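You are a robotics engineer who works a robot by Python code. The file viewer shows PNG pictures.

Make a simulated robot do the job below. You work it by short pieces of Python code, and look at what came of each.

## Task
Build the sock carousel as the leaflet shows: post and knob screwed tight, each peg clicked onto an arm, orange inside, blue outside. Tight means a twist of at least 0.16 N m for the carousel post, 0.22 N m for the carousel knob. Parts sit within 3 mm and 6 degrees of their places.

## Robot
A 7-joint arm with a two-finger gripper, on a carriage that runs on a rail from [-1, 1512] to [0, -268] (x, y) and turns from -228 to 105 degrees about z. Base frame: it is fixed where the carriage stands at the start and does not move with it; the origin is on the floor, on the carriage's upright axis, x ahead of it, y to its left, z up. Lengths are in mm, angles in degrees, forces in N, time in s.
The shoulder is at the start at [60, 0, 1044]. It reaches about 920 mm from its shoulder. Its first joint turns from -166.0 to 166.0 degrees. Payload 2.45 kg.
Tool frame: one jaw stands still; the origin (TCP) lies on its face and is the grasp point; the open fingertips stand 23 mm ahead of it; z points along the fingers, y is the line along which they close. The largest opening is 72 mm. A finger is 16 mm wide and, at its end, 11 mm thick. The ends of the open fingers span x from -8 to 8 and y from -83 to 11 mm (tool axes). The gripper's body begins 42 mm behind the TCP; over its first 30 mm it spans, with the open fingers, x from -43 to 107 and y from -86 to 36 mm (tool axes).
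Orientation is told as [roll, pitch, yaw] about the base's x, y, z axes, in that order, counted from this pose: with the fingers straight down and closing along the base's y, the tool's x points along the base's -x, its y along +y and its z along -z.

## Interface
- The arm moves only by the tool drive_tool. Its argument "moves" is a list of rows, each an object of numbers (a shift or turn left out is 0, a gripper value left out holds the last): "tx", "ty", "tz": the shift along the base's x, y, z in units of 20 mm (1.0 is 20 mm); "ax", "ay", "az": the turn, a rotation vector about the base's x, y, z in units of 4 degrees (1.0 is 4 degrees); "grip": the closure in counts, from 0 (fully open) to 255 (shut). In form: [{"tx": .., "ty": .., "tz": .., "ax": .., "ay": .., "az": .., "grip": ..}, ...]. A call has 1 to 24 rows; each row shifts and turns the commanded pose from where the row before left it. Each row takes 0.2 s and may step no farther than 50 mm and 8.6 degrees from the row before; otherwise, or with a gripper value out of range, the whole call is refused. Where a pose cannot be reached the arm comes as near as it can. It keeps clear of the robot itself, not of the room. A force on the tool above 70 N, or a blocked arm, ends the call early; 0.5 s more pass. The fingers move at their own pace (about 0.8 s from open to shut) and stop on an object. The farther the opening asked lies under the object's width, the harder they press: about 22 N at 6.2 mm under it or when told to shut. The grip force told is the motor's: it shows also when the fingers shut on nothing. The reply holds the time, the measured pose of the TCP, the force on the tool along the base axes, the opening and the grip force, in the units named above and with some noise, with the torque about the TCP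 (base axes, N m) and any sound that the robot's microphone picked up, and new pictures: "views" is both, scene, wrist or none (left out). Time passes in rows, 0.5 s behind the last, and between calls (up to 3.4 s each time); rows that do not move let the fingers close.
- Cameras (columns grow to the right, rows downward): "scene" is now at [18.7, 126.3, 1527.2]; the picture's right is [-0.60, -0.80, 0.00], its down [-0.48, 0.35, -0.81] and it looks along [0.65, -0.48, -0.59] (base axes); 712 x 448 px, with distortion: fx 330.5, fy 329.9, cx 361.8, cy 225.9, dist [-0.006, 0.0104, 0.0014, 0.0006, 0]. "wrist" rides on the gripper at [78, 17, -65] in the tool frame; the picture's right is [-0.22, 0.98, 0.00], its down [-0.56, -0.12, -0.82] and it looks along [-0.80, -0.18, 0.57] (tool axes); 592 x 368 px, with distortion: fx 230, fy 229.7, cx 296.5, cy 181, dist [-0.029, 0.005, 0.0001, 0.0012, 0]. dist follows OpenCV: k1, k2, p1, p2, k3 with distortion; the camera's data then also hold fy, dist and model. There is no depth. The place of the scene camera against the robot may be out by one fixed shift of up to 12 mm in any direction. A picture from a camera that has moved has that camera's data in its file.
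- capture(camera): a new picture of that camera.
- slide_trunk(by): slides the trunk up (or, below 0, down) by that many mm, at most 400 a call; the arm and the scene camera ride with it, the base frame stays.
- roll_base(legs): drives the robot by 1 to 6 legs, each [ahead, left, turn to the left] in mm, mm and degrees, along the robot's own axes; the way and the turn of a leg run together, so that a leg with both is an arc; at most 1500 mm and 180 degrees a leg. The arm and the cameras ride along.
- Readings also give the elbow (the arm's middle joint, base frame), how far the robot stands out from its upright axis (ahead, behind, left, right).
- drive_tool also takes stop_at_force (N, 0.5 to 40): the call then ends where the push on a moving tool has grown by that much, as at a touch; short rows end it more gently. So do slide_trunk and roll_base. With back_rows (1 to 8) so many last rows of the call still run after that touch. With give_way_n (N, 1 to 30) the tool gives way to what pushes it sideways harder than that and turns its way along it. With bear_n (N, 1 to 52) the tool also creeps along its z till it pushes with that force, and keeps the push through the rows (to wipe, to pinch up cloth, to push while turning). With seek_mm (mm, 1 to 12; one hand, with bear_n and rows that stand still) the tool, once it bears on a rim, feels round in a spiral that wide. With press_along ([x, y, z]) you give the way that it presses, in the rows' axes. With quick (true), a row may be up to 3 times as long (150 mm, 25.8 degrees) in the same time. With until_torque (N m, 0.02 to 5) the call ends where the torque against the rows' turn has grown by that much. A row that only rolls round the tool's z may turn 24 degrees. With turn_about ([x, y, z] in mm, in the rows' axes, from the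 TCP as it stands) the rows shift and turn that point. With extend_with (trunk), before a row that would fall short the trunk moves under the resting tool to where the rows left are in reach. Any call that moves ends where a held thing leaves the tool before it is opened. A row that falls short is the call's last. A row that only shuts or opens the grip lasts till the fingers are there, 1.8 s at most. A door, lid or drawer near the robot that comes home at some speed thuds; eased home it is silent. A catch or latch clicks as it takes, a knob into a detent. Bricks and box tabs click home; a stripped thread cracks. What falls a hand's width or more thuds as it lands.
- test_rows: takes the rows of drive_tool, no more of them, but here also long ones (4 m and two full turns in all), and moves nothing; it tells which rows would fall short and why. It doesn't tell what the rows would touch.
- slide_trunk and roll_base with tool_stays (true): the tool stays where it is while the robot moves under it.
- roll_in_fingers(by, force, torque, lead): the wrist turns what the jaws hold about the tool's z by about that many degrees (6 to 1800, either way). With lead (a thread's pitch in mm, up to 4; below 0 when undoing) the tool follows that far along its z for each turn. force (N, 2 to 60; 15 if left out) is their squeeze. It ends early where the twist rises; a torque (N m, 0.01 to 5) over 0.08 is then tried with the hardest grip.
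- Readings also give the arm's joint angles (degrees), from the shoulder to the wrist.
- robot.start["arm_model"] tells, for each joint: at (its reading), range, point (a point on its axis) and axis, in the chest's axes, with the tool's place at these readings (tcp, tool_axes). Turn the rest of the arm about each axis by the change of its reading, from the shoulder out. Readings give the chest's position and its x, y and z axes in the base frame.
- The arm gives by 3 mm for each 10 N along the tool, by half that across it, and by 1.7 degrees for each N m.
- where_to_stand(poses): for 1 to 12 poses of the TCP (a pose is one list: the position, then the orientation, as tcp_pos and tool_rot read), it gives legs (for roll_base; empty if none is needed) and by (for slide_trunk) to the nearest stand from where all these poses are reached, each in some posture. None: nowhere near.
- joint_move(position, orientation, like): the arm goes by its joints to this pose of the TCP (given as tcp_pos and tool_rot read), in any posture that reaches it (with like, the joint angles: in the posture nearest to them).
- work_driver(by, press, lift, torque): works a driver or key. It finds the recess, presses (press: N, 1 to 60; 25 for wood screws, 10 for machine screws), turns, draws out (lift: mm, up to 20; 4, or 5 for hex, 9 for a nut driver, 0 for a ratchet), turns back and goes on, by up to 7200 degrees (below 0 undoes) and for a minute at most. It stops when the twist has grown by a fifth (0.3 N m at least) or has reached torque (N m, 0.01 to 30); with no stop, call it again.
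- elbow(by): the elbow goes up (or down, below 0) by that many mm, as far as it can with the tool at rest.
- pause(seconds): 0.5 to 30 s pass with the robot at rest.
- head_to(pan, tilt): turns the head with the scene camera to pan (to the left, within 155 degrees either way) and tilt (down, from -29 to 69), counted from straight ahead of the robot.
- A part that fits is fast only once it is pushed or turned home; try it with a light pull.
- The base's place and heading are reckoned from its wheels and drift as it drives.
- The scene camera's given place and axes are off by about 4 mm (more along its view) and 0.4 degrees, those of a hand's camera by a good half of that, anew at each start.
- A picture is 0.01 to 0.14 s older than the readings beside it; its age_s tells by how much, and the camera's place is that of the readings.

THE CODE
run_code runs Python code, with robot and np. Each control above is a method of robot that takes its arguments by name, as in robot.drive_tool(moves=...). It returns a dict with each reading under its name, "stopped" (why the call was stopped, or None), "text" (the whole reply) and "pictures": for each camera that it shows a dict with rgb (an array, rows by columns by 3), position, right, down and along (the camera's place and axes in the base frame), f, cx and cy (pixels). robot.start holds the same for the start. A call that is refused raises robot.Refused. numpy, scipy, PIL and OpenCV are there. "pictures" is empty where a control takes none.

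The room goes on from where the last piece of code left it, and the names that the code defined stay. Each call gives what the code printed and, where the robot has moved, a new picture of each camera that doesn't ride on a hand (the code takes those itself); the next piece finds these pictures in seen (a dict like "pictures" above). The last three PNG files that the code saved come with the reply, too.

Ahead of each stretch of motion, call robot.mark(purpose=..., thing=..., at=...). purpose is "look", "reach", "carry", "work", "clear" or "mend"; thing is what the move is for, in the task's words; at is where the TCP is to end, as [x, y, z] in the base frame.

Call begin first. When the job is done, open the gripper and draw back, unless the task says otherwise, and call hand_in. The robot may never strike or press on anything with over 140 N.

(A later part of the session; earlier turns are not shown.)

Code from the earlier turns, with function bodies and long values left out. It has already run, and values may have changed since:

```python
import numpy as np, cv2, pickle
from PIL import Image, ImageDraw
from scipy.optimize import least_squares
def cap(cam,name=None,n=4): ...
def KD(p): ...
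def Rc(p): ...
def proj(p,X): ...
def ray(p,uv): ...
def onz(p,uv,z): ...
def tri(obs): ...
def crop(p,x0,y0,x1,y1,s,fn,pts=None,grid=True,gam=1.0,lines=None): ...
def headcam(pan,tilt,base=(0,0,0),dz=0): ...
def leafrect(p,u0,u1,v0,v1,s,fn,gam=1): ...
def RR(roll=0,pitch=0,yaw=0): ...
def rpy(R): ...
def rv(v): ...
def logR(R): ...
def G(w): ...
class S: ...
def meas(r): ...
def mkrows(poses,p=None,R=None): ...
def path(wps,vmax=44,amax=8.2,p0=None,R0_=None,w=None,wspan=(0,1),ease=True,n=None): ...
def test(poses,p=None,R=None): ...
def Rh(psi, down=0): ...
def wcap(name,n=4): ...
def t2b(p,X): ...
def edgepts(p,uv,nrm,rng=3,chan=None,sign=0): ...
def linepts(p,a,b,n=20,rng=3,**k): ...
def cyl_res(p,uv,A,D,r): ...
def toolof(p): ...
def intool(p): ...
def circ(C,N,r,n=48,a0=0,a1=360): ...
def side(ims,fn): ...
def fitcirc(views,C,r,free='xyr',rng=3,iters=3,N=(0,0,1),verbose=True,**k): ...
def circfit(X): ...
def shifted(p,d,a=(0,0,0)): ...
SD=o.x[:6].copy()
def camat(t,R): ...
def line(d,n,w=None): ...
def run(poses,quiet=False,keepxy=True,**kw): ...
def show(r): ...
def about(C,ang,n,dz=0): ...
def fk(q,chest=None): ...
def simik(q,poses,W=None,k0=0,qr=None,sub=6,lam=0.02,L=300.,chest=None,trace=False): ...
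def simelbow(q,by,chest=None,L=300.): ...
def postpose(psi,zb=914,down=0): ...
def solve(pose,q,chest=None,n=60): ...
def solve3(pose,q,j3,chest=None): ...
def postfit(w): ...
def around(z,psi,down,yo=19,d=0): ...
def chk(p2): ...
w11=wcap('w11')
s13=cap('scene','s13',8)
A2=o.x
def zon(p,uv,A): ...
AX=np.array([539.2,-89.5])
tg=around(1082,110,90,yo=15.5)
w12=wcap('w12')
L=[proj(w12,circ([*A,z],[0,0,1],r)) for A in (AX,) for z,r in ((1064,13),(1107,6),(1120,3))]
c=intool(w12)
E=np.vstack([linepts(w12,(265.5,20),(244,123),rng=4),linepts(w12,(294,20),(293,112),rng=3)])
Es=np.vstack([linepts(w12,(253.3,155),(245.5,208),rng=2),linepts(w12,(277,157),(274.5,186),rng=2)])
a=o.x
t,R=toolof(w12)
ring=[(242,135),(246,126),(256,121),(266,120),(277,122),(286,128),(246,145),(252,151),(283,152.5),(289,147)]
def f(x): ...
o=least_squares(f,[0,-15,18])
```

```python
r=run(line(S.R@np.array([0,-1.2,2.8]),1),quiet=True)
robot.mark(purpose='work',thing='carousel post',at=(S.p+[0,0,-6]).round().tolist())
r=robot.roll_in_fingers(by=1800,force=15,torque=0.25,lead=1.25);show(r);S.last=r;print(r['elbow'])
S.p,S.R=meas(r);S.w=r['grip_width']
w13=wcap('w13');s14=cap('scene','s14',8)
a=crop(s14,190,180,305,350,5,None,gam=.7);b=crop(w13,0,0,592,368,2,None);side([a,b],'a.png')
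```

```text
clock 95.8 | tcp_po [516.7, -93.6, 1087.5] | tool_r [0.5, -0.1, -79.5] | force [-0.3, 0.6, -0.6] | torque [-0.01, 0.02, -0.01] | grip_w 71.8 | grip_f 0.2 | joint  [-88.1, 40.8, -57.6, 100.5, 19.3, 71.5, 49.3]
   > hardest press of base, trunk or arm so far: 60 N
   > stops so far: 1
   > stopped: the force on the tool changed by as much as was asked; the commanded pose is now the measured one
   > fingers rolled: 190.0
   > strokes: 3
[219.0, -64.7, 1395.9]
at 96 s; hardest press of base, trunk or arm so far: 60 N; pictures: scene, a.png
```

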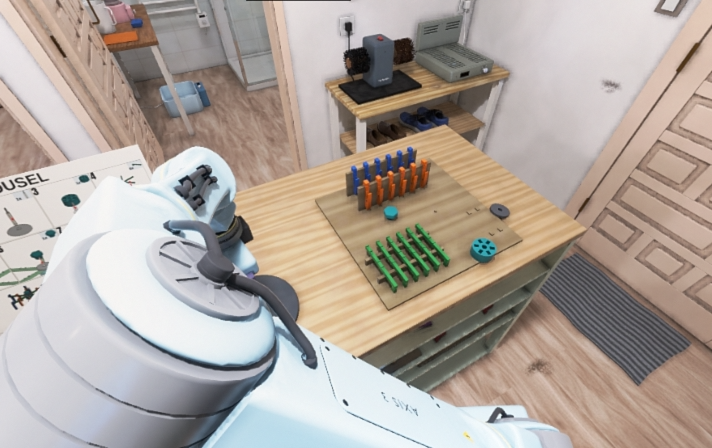

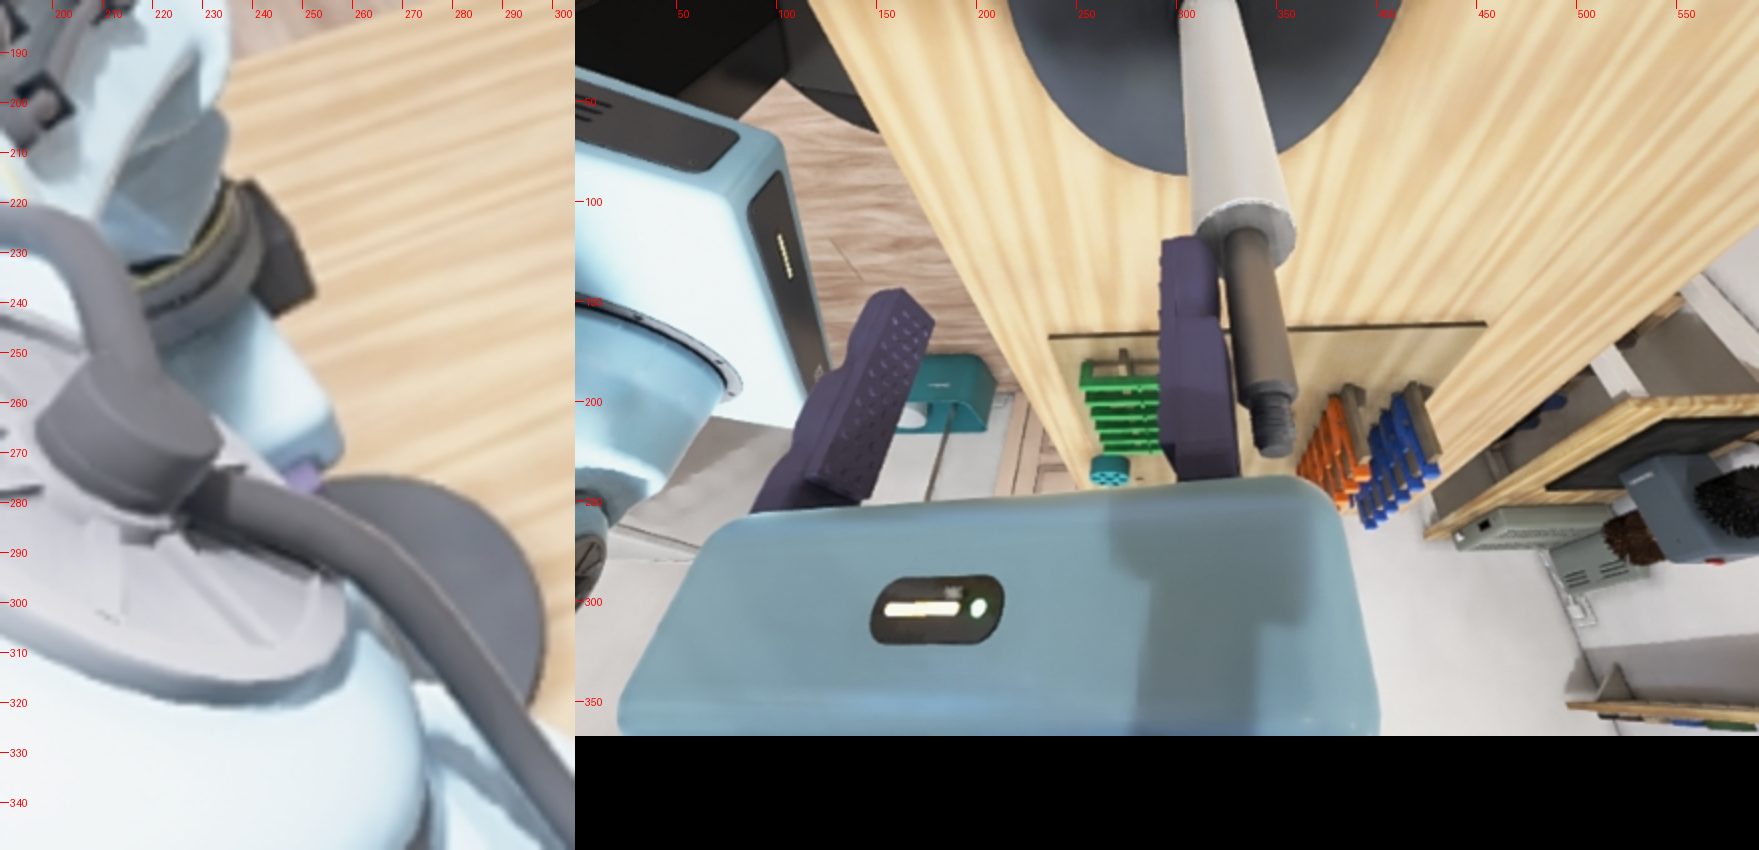

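```python
print(S.last['text'])
def postaxis(w,segs):
    c=intool(w);E=np.vstack([linepts(w,a,b,rng=4) for a,b in segs])
    o=least_squares(lambda x:cyl_res(c,E,np.array([x[0],x[1],0]),np.array([0,0,1.]),13),onz(c,[np.mean([s[1] for s in segs],0)],25)[:2],loss='soft_l1',f_scale=.1)
    t,R=toolof(w);print('tool',o.x,np.std(o.fun).round(2),'base',t+R@[*o.x,0],'tcp',t);return o.x
a=postaxis(w13,[((302,25),(308,105)),((333,15),(356,98))])
t,R=toolof(w13);A3=(t+R@[*a,0])[:2]
L=[proj(w13,circ([*A3,z],[0,0,1],r)) for z,r in ((1063,13),(1107,6),(1120,3))]
crop(w13,280,70,380,250,6,'a.png',lines=L,gam=.7)
qn=S.last['joint angles']
def down(z,yaw,yo,xo=0,A=None):
    R=RR(0,0,yaw);return (np.r_[AX if A is None else A,z]+R[:,1]*yo+R[:,0]*xo,R)
AX=np.array([539.1,-91.2])
pp=[down(1092,-79.5,-22),down(1092,-79.5,-20,-22),down(1092,-79.5,18,-22),down(1092,-79.5,18)]+[down(1080,y,18) for y in np.arange(-70,120,20)]+[down(1080,y,13) for y in np.arange(100,-200,-20)]
print(simik(qn,pp,sub=3)[::2].round(0))
print(simelbow(qn,100)[::10])
```

```text
clock: 95.8
tcp_pos: [516.7, -93.6, 1087.5]
tool_rot: [0.5, -0.1, -79.5]
force: [-0.3, 0.6, -0.6]
torque: [-0.01, 0.02, -0.01]
grip_width: 71.8
grip_force: 0.2
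joint angles: [-88.1, 40.8, -57.6, 100.5, 19.3, 71.5, 49.3]
elbow: [219.0, -64.7, 1395.9]
trunk travel left (down, up): [-588.0, 2.0]
robot x, y, heading: [-0.3, -263.2, -27.1]
stands out: [433.0, 1015.0, 1823.0, 245.0]
chest position: [0.4, -263.5, 1105.1]
chest axes: [[0.8899, -0.4561, 0.0], [0.4561, 0.8899, 0.0], [0.0, 0.0, 1.0]]
head pan, tilt: [-2.1, 47.9]
hardest press of base, trunk or arm so far: 60 N
stops so far: 1
stopped: the force on the tool changed by as much as was asked; the commanded pose is now the measured one
fingers rolled: 190.0
strokes: 3
tool [-0.14 18.51] 0.23 base [ 535.5   -90.14 1086.63] tcp [ 517.26  -93.34 1086.52]
[[ -88.   40.  -58.  100.   18.   73.   49.  219.  -64. 1401.    0.]
 [ -81.   44.  -55.   92.   17.   77.   46.  256.  -71. 1383.    0.]
 [ -81.   44.  -52.   92.   17.   75.   41.  253.  -66. 1381.    0.]
 [ -77.   39.  -41.   93.   10.   69.   11.  253.  -94. 1401.    0.]
 [ -71.   35.  -30.   95.    3.   64.  -20.  254. -122. 1418.    0.]
 [ -65.   32.  -19.   98.   -4.   61.  -53.  256. -152. 1431.    0.]
 [ -56.   30.   -8.  100.  -10.   59.  -87.  262. -181. 1438.    0.]
 [ -54.   30.   -6.   99.  -12.   59.  -97.  267. -187. 1437.    0.]
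 [ -62.   32.  -16.   98.   -6.   61.  -62.  260. -160. 1432.    0.]
 [ -69.   34.  -27.   96.    1.   63.  -29.  255. -132. 1422.    0.]
 [ -75.   38.  -38.   94.    8.   67.    3.  253. -103. 1407.    0.]
 [ -81.   42.  -49.   93.   15.   72.   34.  250.  -74. 1389.    0.]
 [ -85.   47.  -61.   94.   22.   78.   64.  247.  -45. 1366.    0.]
 [ -89.   53.  -72.   95.   28.   86.   93.  242.  -14. 1337.    0.]
 [ -92.   61.  -83.   97.   32.   96.  123.  238.   16. 1300.    0.]]
[[ -87.81   40.5   -57.01  100.5    18.95   71.17   49.79  218.33  -61.19 1398.97]
 [ -84.65   37.76  -50.98  100.5    15.28   68.17   54.66  222.19  -79.39 1410.23]
 [ -81.09   35.41  -44.77  100.5    11.44   65.71   59.38  226.57  -97.02 1419.35]
 [ -77.17   33.45  -38.41  100.49    7.49   63.72   63.94  231.31 -113.93 1426.61]
 [ -72.96   31.85  -31.93  100.49    3.48   62.15   68.32  236.28 -130.08 1432.26]
 [ -68.51   30.59  -25.35  100.49   -0.55   60.95   72.52  241.43 -145.51 1436.53]
 [ -63.89   29.65  -18.71  100.49   -4.6    60.09   76.57  246.72 -160.31 1439.64]
 [ -59.14   29.01  -12.02  100.49   -8.68   59.51   80.48  252.15 -174.6  1441.73]]
at 96 s; hardest press of base, trunk or arm so far: 60 N; pictures: a.png
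```

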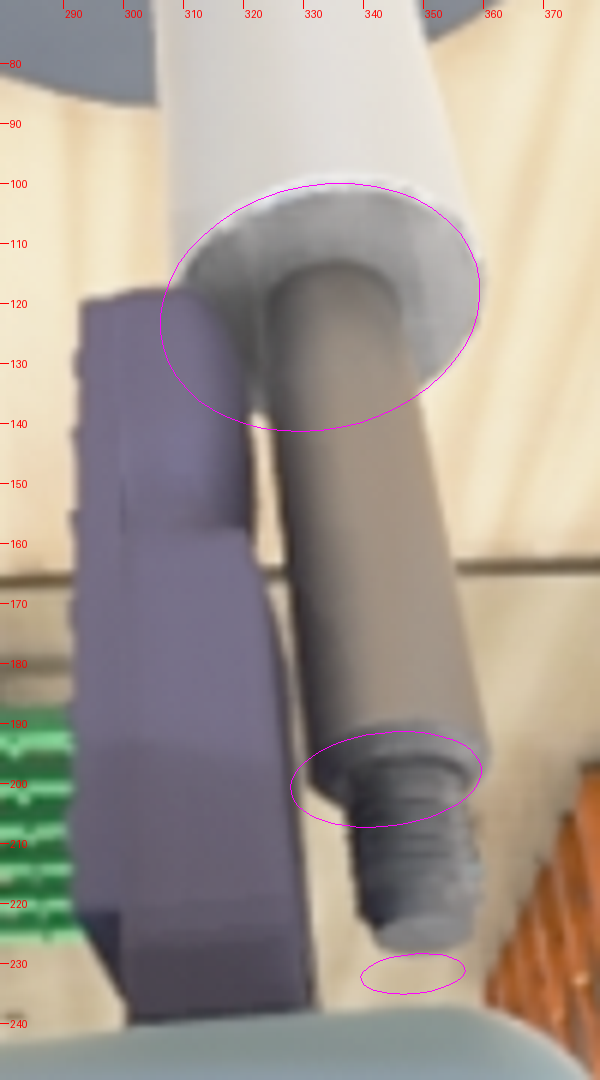

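```python
AX=A3.copy();print(AX)
t,R=toolof(w13);S.p=(t+np.array(S.last['tcp_pos']))/2;S.R=R
robot.mark(purpose='mend',thing='carousel post',at=down(1092,130,11)[0].round().tolist())
u=R[:2,1];pw=[]
r=run([(S.p+[*(-u*4),5],S.R)],quiet=True)
r=robot.elbow(by=42);show(r);print(r['elbow']);S.last=r
F=AX-u*23
for y in np.linspace(-79.5,100.5,13)[1:]:
    Ry=RR(0,0,y);pw.append((np.r_[F,1092]-Ry[:,1]*6.5,Ry,None))
pw+=[(*down(1092,115,13),40),(*down(1092,130,11),24)]
o=simik(r['joint angles'],pw,sub=3);print(o[::3].round(0),o[-1].round(0))
for q in pw: print(((np.r_[AX,1092]-q[0])@q[1]).round(0),end=' ')
```

```text
[535.5  -90.14]
clock 97.7 | tcp_po [513.0, -92.6, 1092.9] | tool_r [0.5, 0.0, -79.6] | force [0.3, 0.0, -0.5] | torque [0.0, -0.02, 0.04] | grip_w 71.8 | grip_f 0.1 | joint  [-69.2, 29.6, -25.8, 101.0, -0.9, 61.3, 72.7]
   > hardest press of base, trunk or arm so far: 60 N
   > stops so far: 1
[235.4, -150.9, 1440.5]
[[ -66.   28.  -22.  102.   -3.   61.   60.  237. -161. 1445.    0.]
 [ -57.   27.  -10.  102.  -10.   60.   21.  248. -186. 1447.    0.]
 [ -49.   28.    1.  101.  -17.   60.  -19.  261. -208. 1446.    0.]
 [ -41.   29.   12.  100.  -24.   61.  -58.  273. -228. 1443.    0.]
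 [ -34.   30.   22.   99.  -31.   63.  -97.  286. -249. 1437.    0.]] [ -32.   31.   25.   98.  -33.   63. -111.  292. -256. 1434.    0.]
[-6. 29.  0.] [-12.  26.   0.] [-16.  23.   0.] [-20.  18.   0.] [-22.  12.   0.] [-23.   6.   0.] [-22.   1.   0.] [-20.  -5.   0.] [-16. -10.   0.] [-11. -13.   0.] [ -6. -16.   0.] [  0. -16.   0.] [ -0. -13.   0.] [  0. -11.   0.]
at 98 s; hardest press of base, trunk or arm so far: 60 N; pictures: scene
```

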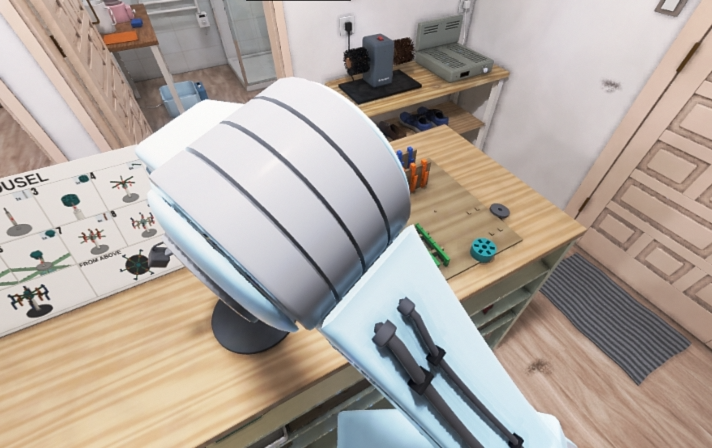

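```python
def rollrows(C,ang,step=18,dz=0,w=None,ease=True):
    n=int(np.ceil(abs(ang)/step))+(1 if ease else 0);wt=np.ones(n)
    if ease and n>2: wt[0]=wt[-1]=.5
    wt/=wt.sum();rows=[dict(az=float(ang*k/4)) for k in wt]
    if dz:
        for r_,k in zip(rows,wt): r_['tz']=float(dz*k/20)
    if w is not None:
        for r_,k in zip(rows,np.cumsum(wt)): r_['grip']=G(w(k) if callable(w) else w)
    return rows
def roll(C,ang,step=18,dz=0,w=None,quiet=False,ease=True,**kw):
    C=np.r_[C[:2],S.p[2]];rows=rollrows(C,ang,step,dz,w,ease);y0=meas(S.last)[1]
    r=robot.drive_tool(moves=rows,turn_about=(C-S.p).tolist(),**kw);S.last=r;S.log.append(r)
    if r['stopped']: S.p,S.R=meas(r)
    else:
        M=rv([0,0,ang]);S.p=C+M@(S.p-C)+[0,0,dz];S.R=M@S.R
    if w is not None: S.w=w(1) if callable(w) else w
    if not quiet: show(r);print('   err',meas(r)[0]-S.p,logR(meas(r)[1]@S.R.T),r['elbow'])
    return r
Ry=RR(0,0,-75)
r=run([(np.r_[F,1092]-Ry[:,1]*6.5,Ry)],quiet=True)
r=roll(F,175,step=20,w=lambda k:72-40*k)
r=run(path([down(1092,115,11)],w=24))
w14=wcap('w14');crop(w14,150,0,400,260,4,'a.png',gam=.8)
```

```text
Traceback (most recent call last):
  File "code56", line 22, in <module>
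    r=roll(F,175,step=20,w=lambda k:72-40*k)
  File "code56", line 13, in roll
    r=robot.drive_tool(moves=rows,turn_about=(C-S.p).tolist(),**kw);S.last=r;S.log.append(r)
Refused: row 2 steps farther than a row can; nothing moved
at 98 s; hardest press of base, trunk or arm so far: 60 N; pictures: scene
```

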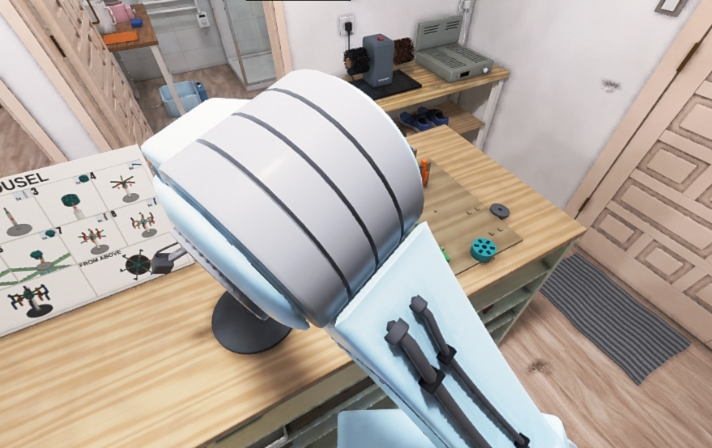

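```python
def probe(row,**kw):
    try: robot.drive_tool(moves=[row,dict(tx=9.0)],**kw)
    except robot.Refused as e: return str(e)[:5]
for rad in (6,13):
    print(rad,[(a,probe(dict(az=a/4),turn_about=[rad,0,0])) for a in (9,10,12,14,16,18,19,20,24)])
print([(d,probe(dict(az=4,tx=d/20))) for d in (0.5,1,1.5,1.9,2.1,3)])
print([(d,probe(dict(az=4,tz=d/20))) for d in (0.05,0.5,1.9,2.1)])
```

```text
6 [(9, 'row 2'), (10, 'row 2'), (12, 'row 2'), (14, 'row 2'), (16, 'row 2'), (18, 'row 2'), (19, 'row 2'), (20, 'row 1'), (24, 'row 1')]
13 [(9, 'row 1'), (10, 'row 1'), (12, 'row 1'), (14, 'row 1'), (16, 'row 1'), (18, 'row 1'), (19, 'row 1'), (20, 'row 1'), (24, 'row 1')]
[(0.5, 'row 2'), (1, 'row 2'), (1.5, 'row 2'), (1.9, 'row 2'), (2.1, 'row 1'), (3, 'row 1')]
[(0.05, 'row 2'), (0.5, 'row 2'), (1.9, 'row 2'), (2.1, 'row 1')]
at 98 s; hardest press of base, trunk or arm so far: 60 N; pictures: scene
```

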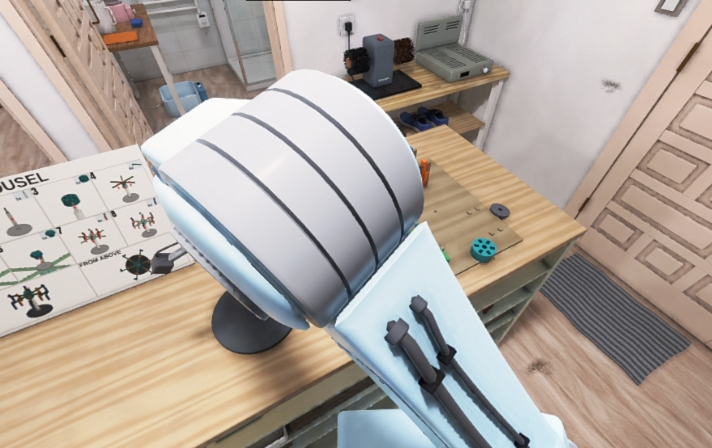

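```python
def arc(C,ang,dz=0,w=None,smax=20,ease=True,p=None,R=None):
    p=S.p if p is None else p;R=S.R if R is None else R
    C=np.r_[C[:2],p[2]];rad=np.linalg.norm(p-C);step=max(8.4,min(smax,np.degrees(1.9/max(rad,.1))))
    n=int(np.ceil(abs(ang)/step))+(1 if ease else 0);wt=np.ones(n)
    if ease and n>2: wt[0]=wt[-1]=.5
    out=[]
    for k in np.cumsum(wt)/wt.sum():
        M=rv([0,0,ang*k]);out.append((C+M@(p-C)+[0,0,dz*k],M@R,w(k) if callable(w) else w))
    return out
pw=arc(F,175,w=lambda k:72-40*k)
pw+=path([down(1092,115,11)],p0=pw[-1][0],R0_=pw[-1][1],w=24)
pw=[(a,b,c if i<len(pw)-4 else 26) for i,(a,b,c) in enumerate(pw)]
r=run(pw);print(r['elbow'])
w14=wcap('w14');crop(w14,150,0,400,260,4,'a.png',gam=.8)
```

```text
clock 101.6 | tcp_po [524.3, -93.8, 1091.9] | tool_r [0.1, -0.2, 114.8] | force [-0.4, 0.1, 0.2] | torque [0.01, 0.0, -0.03] | grip_w 25.8 | grip_f 0.0 | joint  [-32.8, 30.9, 24.2, 98.4, -31.8, 63.2, -96.4]
   > joints allow a turn about the tool's z of: [360.0, -90.0]
   > hardest press of base, trunk or arm so far: 60 N
   > stops so far: 1
   err [-1.23  0.99 -0.1 ] [ 0.14  0.17 -0.2 ]
[288.6, -254.4, 1434.9]
at 102 s; hardest press of base, trunk or arm so far: 60 N; pictures: scene, a.png
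```

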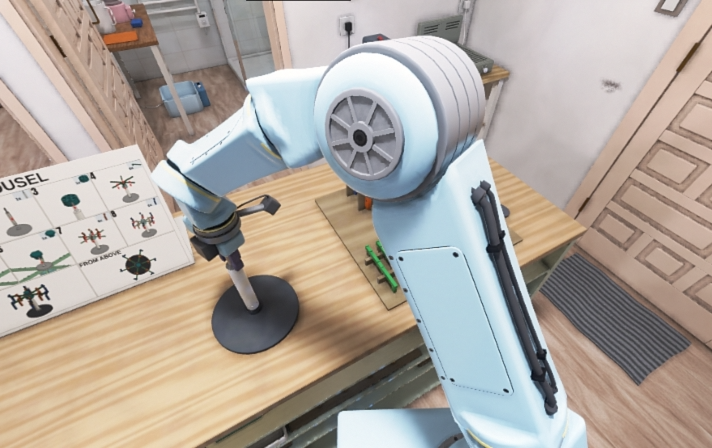

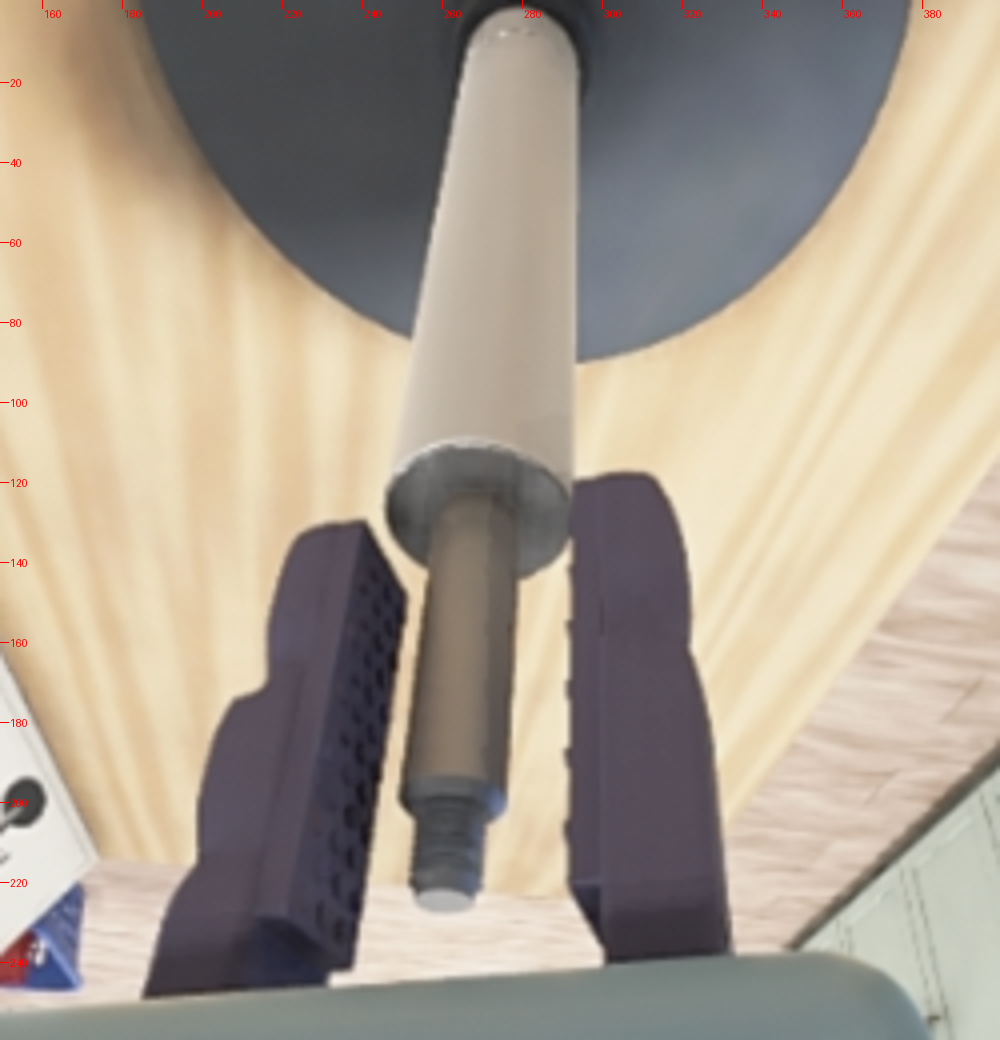

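```python
a=postaxis(w14,[((264,20),(248,112)),((293.5,25),(293,112))])
c=intool(w14);Es=np.vstack([linepts(w14,(256,143),(250,192),rng=2),linepts(w14,(278.7,146),(276.5,192),rng=2)])
for rr in (5.5,5.8,6):
    o=least_squares(lambda x:cyl_res(c,Es,np.array([x[0],x[1],0]),np.array([0,0,1.]),rr),[0,-15],loss='soft_l1',f_scale=.1);print(rr,o.x,np.std(o.fun))
t,R=toolof(w14);A4=(t+R@[*a,0])[:2];print(zon(w14,(269,128),A4),zon(w14,(260.5,224.3),A4), t-S.p)
print(zon(w13,(333,121.5),A3),zon(w13,(349.5,224.5),A3))
s15=cap('scene','s15',8)
x,e=fitcirc([(shifted(s15,SD[:3],SD[3:]),[(-100,-30),(30,110)])],[536,-88.5,886.6],94.1,free='xy')
x,e=fitcirc([(shifted(s13,SD[:3],SD[3:]),[(-100,-30),(30,110)])],[536,-88.5,886.6],94.1,free='xy')
```

```text
tool [ -2.28 -15.78] 0.16 base [ 537.87  -85.11 1091.23] tcp [ 524.5   -93.81 1091.22]
5.5 [  2.55 -13.31] 0.054647234277528156
5.8 [ -1.58 -14.99] 0.057627670337389005
6 [ -4.33 -16.11] 0.05961461193642944
(np.float64(1060.9897753317784), array([-0.18, -0.01])) (np.float64(1117.3024794505725), array([-0.54, -0.03])) [-1.02  0.98 -0.78]
(np.float64(1062.234341560392), array([0.27, 0.06])) (np.float64(1117.2748619603835), array([0.77, 0.16]))
{'x': 535.99, 'y': -89.08, 'z': 886.6, 'r': 94.1} rms 0.11 38
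{'x': 538.78, 'y': -90.19, 'z': 886.6, 'r': 94.1} rms 0.13 38
at 102 s; hardest press of base, trunk or arm so far: 60 N; pictures: none, as the robot has not moved
```

```python
robot.mark(purpose='work',thing='carousel post',at=(S.p+[7,3,-8]).round().tolist())
d=S.R@np.array([0.3,-7.9,3])
r=run([(S.p+d*.6,S.R,20),(S.p+d,S.R,16),(S.p+d,S.R,0)]+[(S.p+d,S.R)]*2)
print(np.array(r['mean force'])@S.R)
w15=wcap('w15');crop(w15,150,0,400,260,3,'a.png',gam=.8)
```

```text
clock 103.1 | tcp_po [531.9, -90.4, 1089.3] | tool_r [0.0, -0.2, 114.9] | force [2.6, 1.1, -0.3] | torque [0.0, -0.07, 0.01] | grip_w 10.7 | grip_f 22.0 | joint  [-33.3, 32.1, 24.0, 96.8, -32.3, 63.7, -96.5]
   > mean force: [1.7, 0.62, 0.44]
   > joints allow a turn about the tool's z of: [360.0, -90.0]
   > hardest press of base, trunk or arm so far: 60 N
   > stops so far: 1
   err [-0.91  1.32  0.3 ] [ 0.18  0.08 -0.1 ]
[ 0.16 -1.8  -0.44]
at 103 s; hardest press of base, trunk or arm so far: 60 N; pictures: scene, a.png
```

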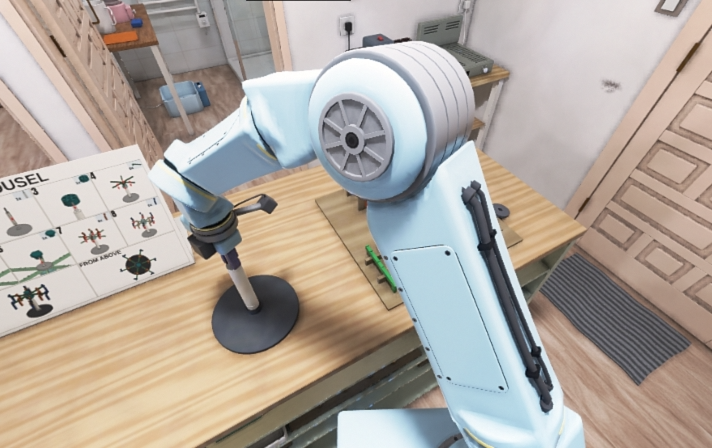

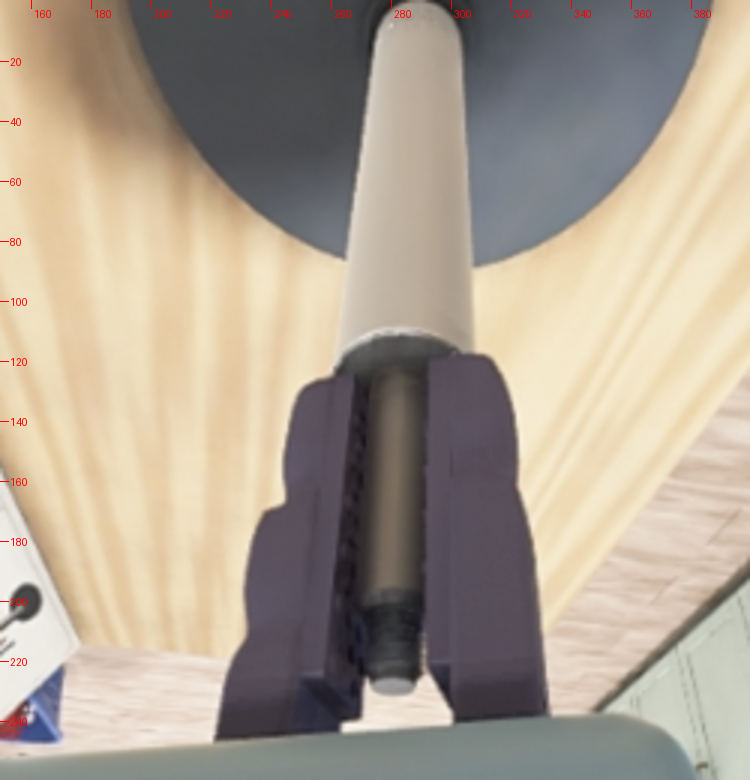

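```python
c=intool(w15);E=np.vstack([linepts(w15,(274,20),(264,108),rng=3),linepts(w15,(303,20),(307,108),rng=3)])
for rr in (12.6,13):
    o=least_squares(lambda x:cyl_res(c,E,np.array([x[0],x[1],0]),np.array([0,0,1.]),rr),[0,-6],loss='soft_l1',f_scale=.1);print(rr,o.x,np.std(o.fun))
S.p=S.p+S.R@np.array([0,-.25,0])
C=S.p+S.R@np.array([0,-5.4,0]);print(C)
pw=arc(C,-100,dz=-100/360*1.25);pw+=[pw[-1]]*2
r=run(pw,until_torque=0.12);print(np.array(r['mean force'])@S.R,r['elbow'])
```

```text
12.6 [ 0.78 -6.24] 0.17628250025765255
13 [-1.68 -6.99] 0.18188666757791172
[ 537.93  -89.34 1089.  ]
clock 104.8 | tcp_po [535.7, -82.8, 1088.5] | tool_r [0.1, -0.4, 14.9] | force [-0.4, 1.9, 2.9] | torque [-0.06, 0.0, -0.05] | grip_w 10.7 | grip_f 22.3 | joint  [-50.9, 30.9, -0.5, 95.8, -16.3, 61.8, -8.4]
   > mean force: [-0.73, 1.35, 3.02]
   > joints allow a turn about the tool's z of: [290.0, -190.0]
   > hardest press of base, trunk or arm so far: 60 N
   > stops so far: 1
   err [-0.84  1.32 -0.15] [ 0.2  -0.36 -0.1 ]
[ 0.36  1.49 -3.02] [274.7, -197.0, 1433.7]
at 105 s; hardest press of base, trunk or arm so far: 60 N; pictures: scene
```

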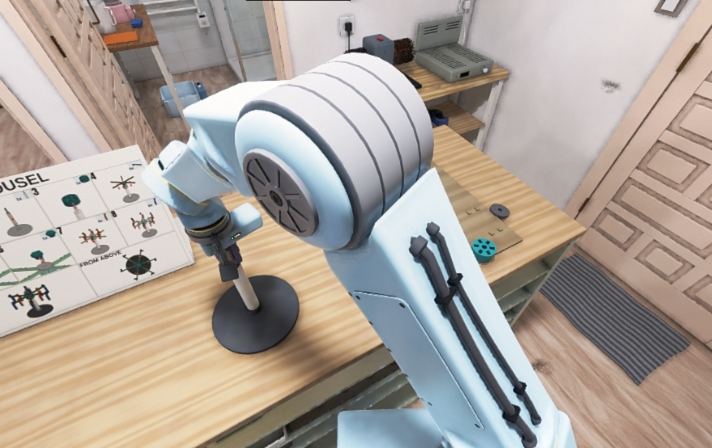

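```python
pw=arc(C,-200,dz=-200/360*1.25);pw+=[pw[-1]]*2
r=run(pw,until_torque=0.12);print(np.array(r['mean force'])@S.R,r['elbow'])
w16=wcap('w16');crop(w16,150,0,400,260,3,'a.png',gam=.8)
```

```text
clock 107.5 | tcp_po [536.3, -93.4, 1087.3] | tool_r [0.0, -0.3, 174.9] | force [0.0, 1.9, 2.6] | torque [0.03, 0.06, 0.03] | grip_w 10.7 | grip_f 21.9 | joint  [-85.0, 42.8, -56.7, 95.9, 18.3, 75.3, 153.5]
   > mean force: [-0.11, 1.21, 2.0]
   > joints allow a turn about the tool's z of: [90.0, -360.0]
   > hardest press of base, trunk or arm so far: 60 N
   > stops so far: 1
   err [-1.16  1.32 -0.66] [ 0.03  0.3  -0.1 ]
[-0.22 -1.2  -2.  ] [235.5, -61.0, 1387.8]
at 108 s; hardest press of base, trunk or arm so far: 60 N; pictures: scene, a.png
```

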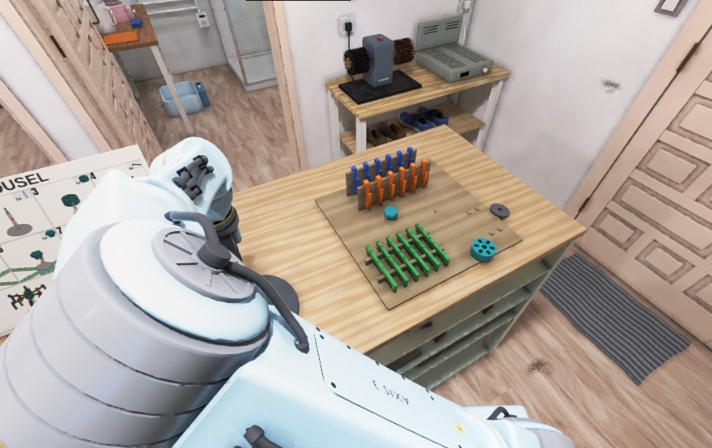

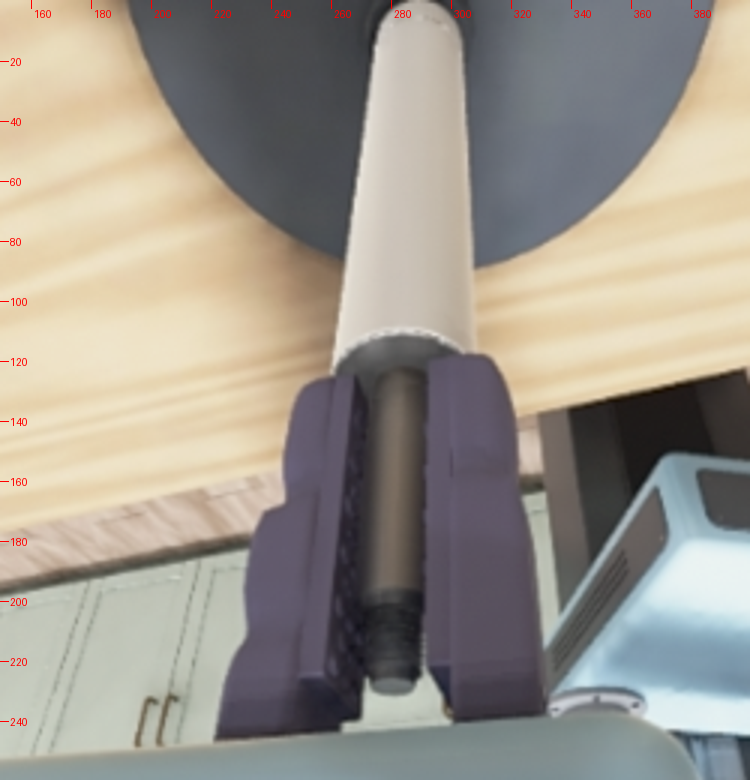

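```python
def yawof(R): return rpy(R)[2]
def back(C,ang,rad_open,w_open,rad_shut,dz=0):
    C3=np.r_[C[:2],S.p[2]]
    p=C3+S.R[:,1]*rad_open
    ps=[(S.p,S.R,w_open),(p,S.R)]
    ps+=arc(C,ang,p=p,R=S.R,dz=dz,ease=False)
    R=ps[-1][1];p2=C3+R[:,1]*rad_shut+[0,0,dz]
    ps+=[(p2,R),(p2,R,0)]
    return run(ps,quiet=True)
C=C+[0,0.15,0];tot=300;ang=325
for k in range(3):
    r=back(C,ang,7.6,18,5.4,dz=0.3);print('back',r['force'],r['joint angles'],r['grip_width'],r['stopped'])
    if r['stopped']: break
    ang=300
    pw=arc(C,-300,dz=-300/360*1.25)
    r=run(pw,until_torque=0.12);print(r['elbow'])
    if r['stopped']: break
    tot+=300
print(tot)
w17=wcap('w17');crop(w17,150,0,400,260,3,'a.png',gam=.8)
```

```text
back [0.6, 0.3, 0.1] [-29.5, 33.5, 29.4, 96.5, -36.6, 64.8, -119.0] 11.3 None
clock 118.1 | tcp_po [540.5, -92.9, 1086.4] | tool_r [0.0, -0.3, -160.2] | force [1.3, 1.7, 0.9] | torque [-0.06, 0.08, 0.04] | grip_w 10.8 | grip_f 22.0 | joint  [-80.6, 39.8, -48.4, 95.3, 13.6, 71.3, 134.9]
   > joints allow a turn about the tool's z of: [120.0, -360.0]
   > hardest press of base, trunk or arm so far: 60 N
   > stops so far: 1
   err [ 0.72  1.36 -0.82] [-0.1   0.28 -0.2 ]
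[240.8, -82.6, 1400.1]
back [0.1, -0.2, 0.6] [-29.2, 33.7, 30.0, 96.7, -37.2, 64.5, -118.3] 11.4 None
clock 127.7 | tcp_po [539.8, -92.7, 1084.8] | tool_r [-0.1, -0.1, -160.2] | force [3.2, 1.7, 1.3] | torque [-0.02, 0.04, 0.0] | grip_w 11.1 | grip_f 22.1 | joint  [-80.3, 39.4, -47.7, 95.8, 13.5, 70.5, 135.6]
   > joints allow a turn about the tool's z of: [120.0, -360.0]
   > hardest press of base, trunk or arm so far: 60 N
   > stops so far: 1
   err [ 0.02  1.56 -1.67] [ 0.06  0.13 -0.2 ]
[242.7, -86.5, 1402.8]
back [0.8, 0.2, -0.1] [-28.7, 33.8, 30.6, 96.8, -37.5, 64.5, -118.2] 11.2 None
clock 136.7 | tcp_po [540.4, -83.1, 1085.2] | tool_r [0.0, -0.4, -33.0] | force [-1.4, -0.8, 0.4] | torque [-0.04, 0.0, -0.05] | grip_w 10.7 | grip_f 21.8 | joint  [-58.0, 32.2, -10.9, 94.9, -10.0, 62.4, 33.5]
   > joints allow a turn about the tool's z of: [240.0, -240.0]
   > hardest press of base, trunk or arm so far: 60 N
   > stops so far: 1
   > stopped in row 11: the torque grew by the amount asked; the commanded pose is now the measured one
   err [0. 0. 0.] [0. 0. 0.]
[270.6, -171.1, 1429.4]
900
at 137 s; hardest press of base, trunk or arm so far: 60 N; pictures: scene, a.png
```

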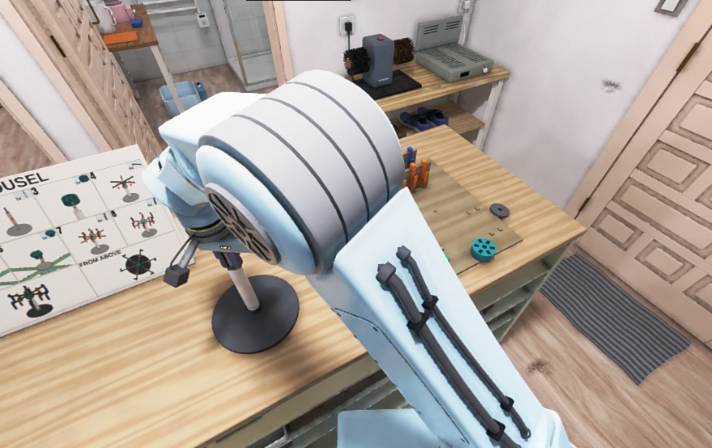

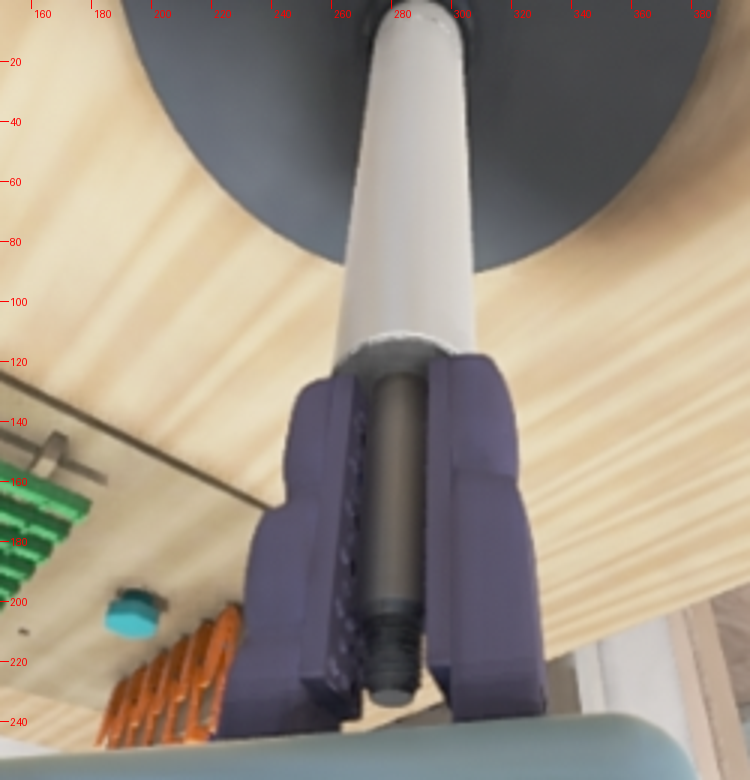

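```python
t,R=toolof(w17);Rk=RR(0,0,yawof(S.R));S.p=(S.p+t)/2;S.R=R
C=S.p+S.R@np.array([0,-5.4,0]);print(C)
for k in range(3):
    pw=arc(C,-5,ease=False);pw+=[pw[-1]]*2
    r=run(pw)
    if r['torque'][2]>0.2: break
```

```text
[ 537.45  -87.69 1083.93]
clock 137.4 | tcp_po [540.6, -83.5, 1085.2] | tool_r [0.0, -0.4, -37.7] | force [-0.6, 0.3, -0.1] | torque [-0.01, -0.02, 0.07] | grip_w 10.7 | grip_f 22.6 | joint  [-58.8, 32.3, -12.1, 94.9, -9.2, 62.5, 37.6]
   > mean force: [0.12, 0.05, -0.06]
   > joints allow a turn about the tool's z of: [240.0, -240.0]
   > hardest press of base, trunk or arm so far: 60 N
   > stops so far: 1
   err [-0.17 -0.06  1.28] [-0.05 -0.17  0.36]
clock 138.1 | tcp_po [540.7, -83.5, 1085.2] | tool_r [0.0, -0.4, -42.7] | force [0.0, 0.2, 0.5] | torque [0.0, 0.0, 0.11] | grip_w 10.7 | grip_f 21.8 | joint  [-59.7, 32.4, -13.4, 94.9, -8.5, 62.6, 41.9]
   > mean force: [0.24, -0.1, -0.59]
   > joints allow a turn about the tool's z of: [230.0, -250.0]
   > hardest press of base, trunk or arm so far: 60 N
   > stops so far: 1
   err [-0.43  0.24  1.28] [-0.07 -0.16  0.36]
clock 138.8 | tcp_po [541.7, -83.6, 1083.1] | tool_r [0.0, -0.5, -47.5] | force [0.2, -2.1, 0.8] | torque [-0.01, 0.04, 0.11] | grip_w 10.7 | grip_f 21.0 | joint  [-60.4, 32.6, -14.7, 94.8, -7.7, 62.9, 45.9]
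   > mean force: [-0.67, -0.08, -0.16]
   > joints allow a turn about the tool's z of: [230.0, -250.0]
   > hardest press of base, trunk or arm so far: 60 N
   > stops so far: 1
   err [ 0.24  0.48 -0.82] [-0.15 -0.22  0.56]
at 139 s; hardest press of base, trunk or arm so far: 60 N; pictures: scene
```

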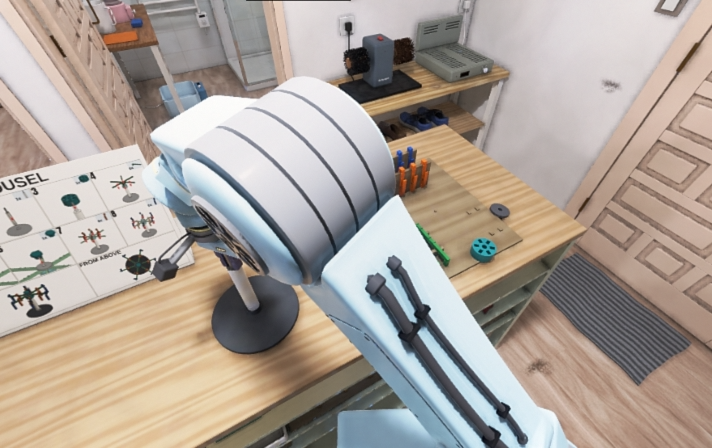

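```python
w18=wcap('w18',8)
a=crop(w17,255,0,325,50,10,None,gam=1.2);b=crop(w18,255,0,325,50,10,None,gam=1.2);side([a,b],'a.png')
def topview(p,z,C,half,s,gam=1):
    xx,yy=np.meshgrid(np.arange(half,-half,-1/s),np.arange(half,-half,-1/s),indexing='ij')
    X=np.c_[C[0]+xx.ravel(),C[1]+yy.ravel(),np.full(xx.size,z)]
    m=proj(p,X).astype(np.float32);bad=((X-p['position'])@p['along'])<5;m[bad]=-100;m=m.reshape(xx.shape+(2,))
    im=cv2.remap(p['rgb'],m[...,0],m[...,1],cv2.INTER_CUBIC);return Image.fromarray((255*(im/255.)**gam).astype(np.uint8))
side([topview(w,890,C,110,3,.6) for w in (w17,w18)],'b.png')
print([ (r['tool_rot'][2],r['torque'][2],r['grip_width']) for r in S.log[-22:]])
```

```text
[(-98.1, -0.01, 41.6), (-70.0, 0.0, 41.6), (-70.0, 0.0, 34.7), (-70.0, 0.04, 34.7), (-79.5, -0.02, 71.8), (-75.1, 0.0, 71.8), (114.8, -0.03, 25.8), (114.9, 0.01, 10.7), (14.9, -0.05, 10.7), (174.9, 0.03, 10.7), (126.0, 0.02, 17.9), (140.0, 0.0, 11.3), (-160.2, 0.04, 10.8), (140.1, 0.01, 17.9), (140.1, 0.0, 11.4), (-160.2, 0.0, 11.1), (140.2, 0.0, 17.8), (140.2, 0.02, 11.2), (-33.0, -0.05, 10.7), (-37.7, 0.07, 10.7), (-42.7, 0.11, 10.7), (-47.5, 0.11, 10.7)]
at 139 s; hardest press of base, trunk or arm so far: 60 N; pictures: a.png, b.png
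```

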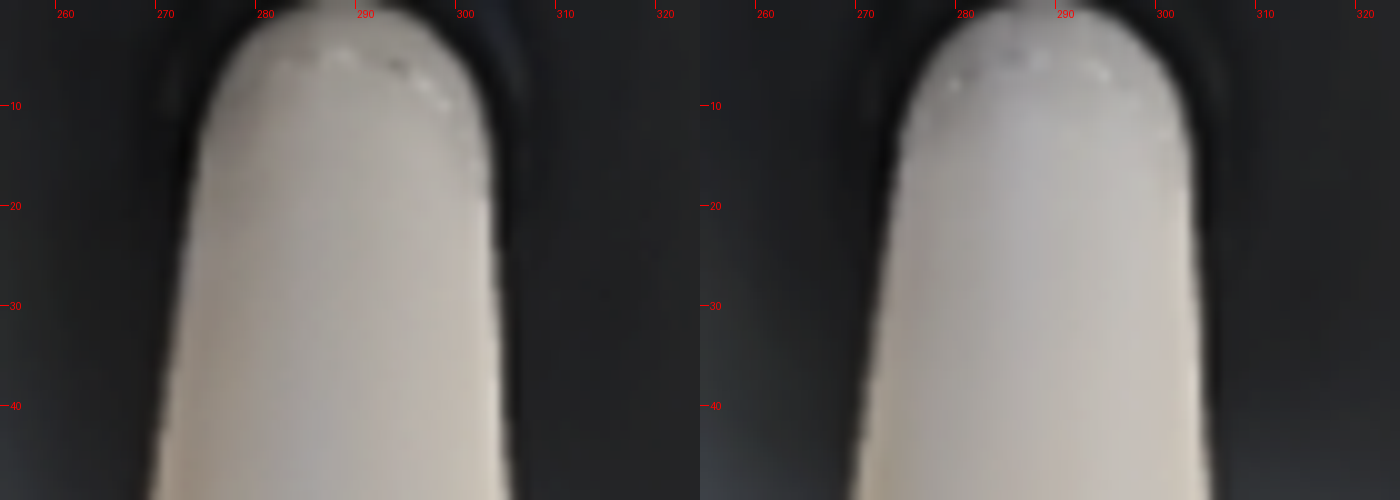

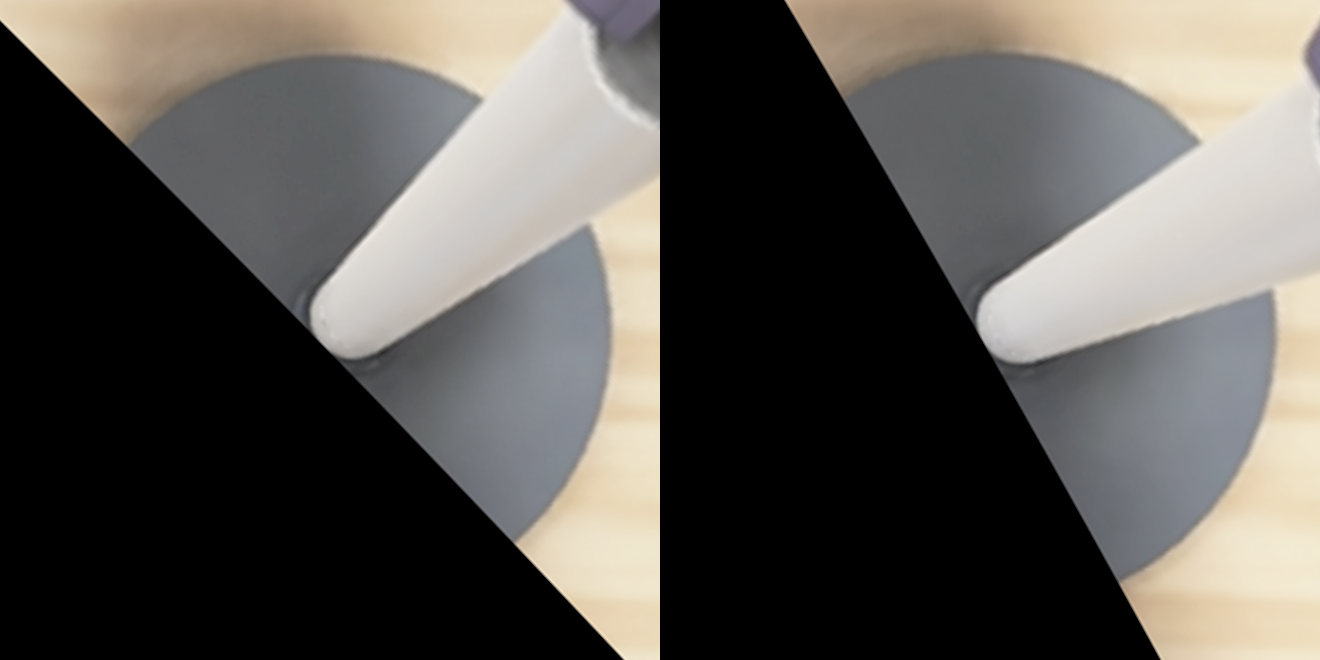

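```python
pw=arc(C,-15,smax=8,ease=True);pw+=[pw[-1]]*1
r=run(pw)
r=robot.pause(seconds=0.5);show(r)
```

```text
clock 139.9 | tcp_po [541.9, -85.2, 1084.0] | tool_r [-0.1, -0.4, -62.9] | force [-1.1, -0.4, 0.0] | torque [-0.01, -0.01, 0.12] | grip_w 11.4 | grip_f 21.9 | joint  [-62.9, 33.1, -18.6, 94.6, -5.3, 63.5, 58.6]
   > joints allow a turn about the tool's z of: [210.0, -270.0]
   > hardest press of base, trunk or arm so far: 60 N
   > stops so far: 1
   err [-0.36  0.04  0.08] [-0.16 -0.04  0.16]
clock 140.4 | tcp_po [541.9, -85.2, 1084.0] | tool_r [-0.1, -0.4, -62.9] | force [0.2, -0.3, -0.3] | torque [-0.01, -0.01, 0.09] | grip_w 11.4 | grip_f 21.7 | joint  [-62.9, 33.1, -18.6, 94.6, -5.3, 63.5, 58.6]
   > mean force: [-0.25, -0.5, -0.12]
   > hardest press of base, trunk or arm so far: 60 N
   > stops so far: 1
at 140 s; hardest press of base, trunk or arm so far: 60 N; pictures: scene
```

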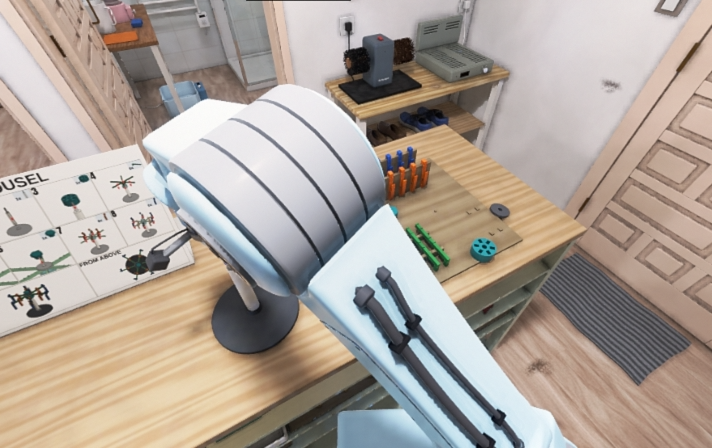

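```python
w19=wcap('w19');c=intool(w19)
crop(w19,240,95,330,250,7,'a.png',gam=.7,lines=[proj(c,circ([0.3,-5.9,z],[0,0,1],r)) for z,r in ((26,13),(-18.5,6),(-30,3.2))])
print(zon(c,(280,232),np.array([0.3,-5.9])))
```

```text
(np.float64(-31.342942264611487), array([ 0.05, -0.17]))
at 140 s; hardest press of base, trunk or arm so far: 60 N; pictures: a.png
```

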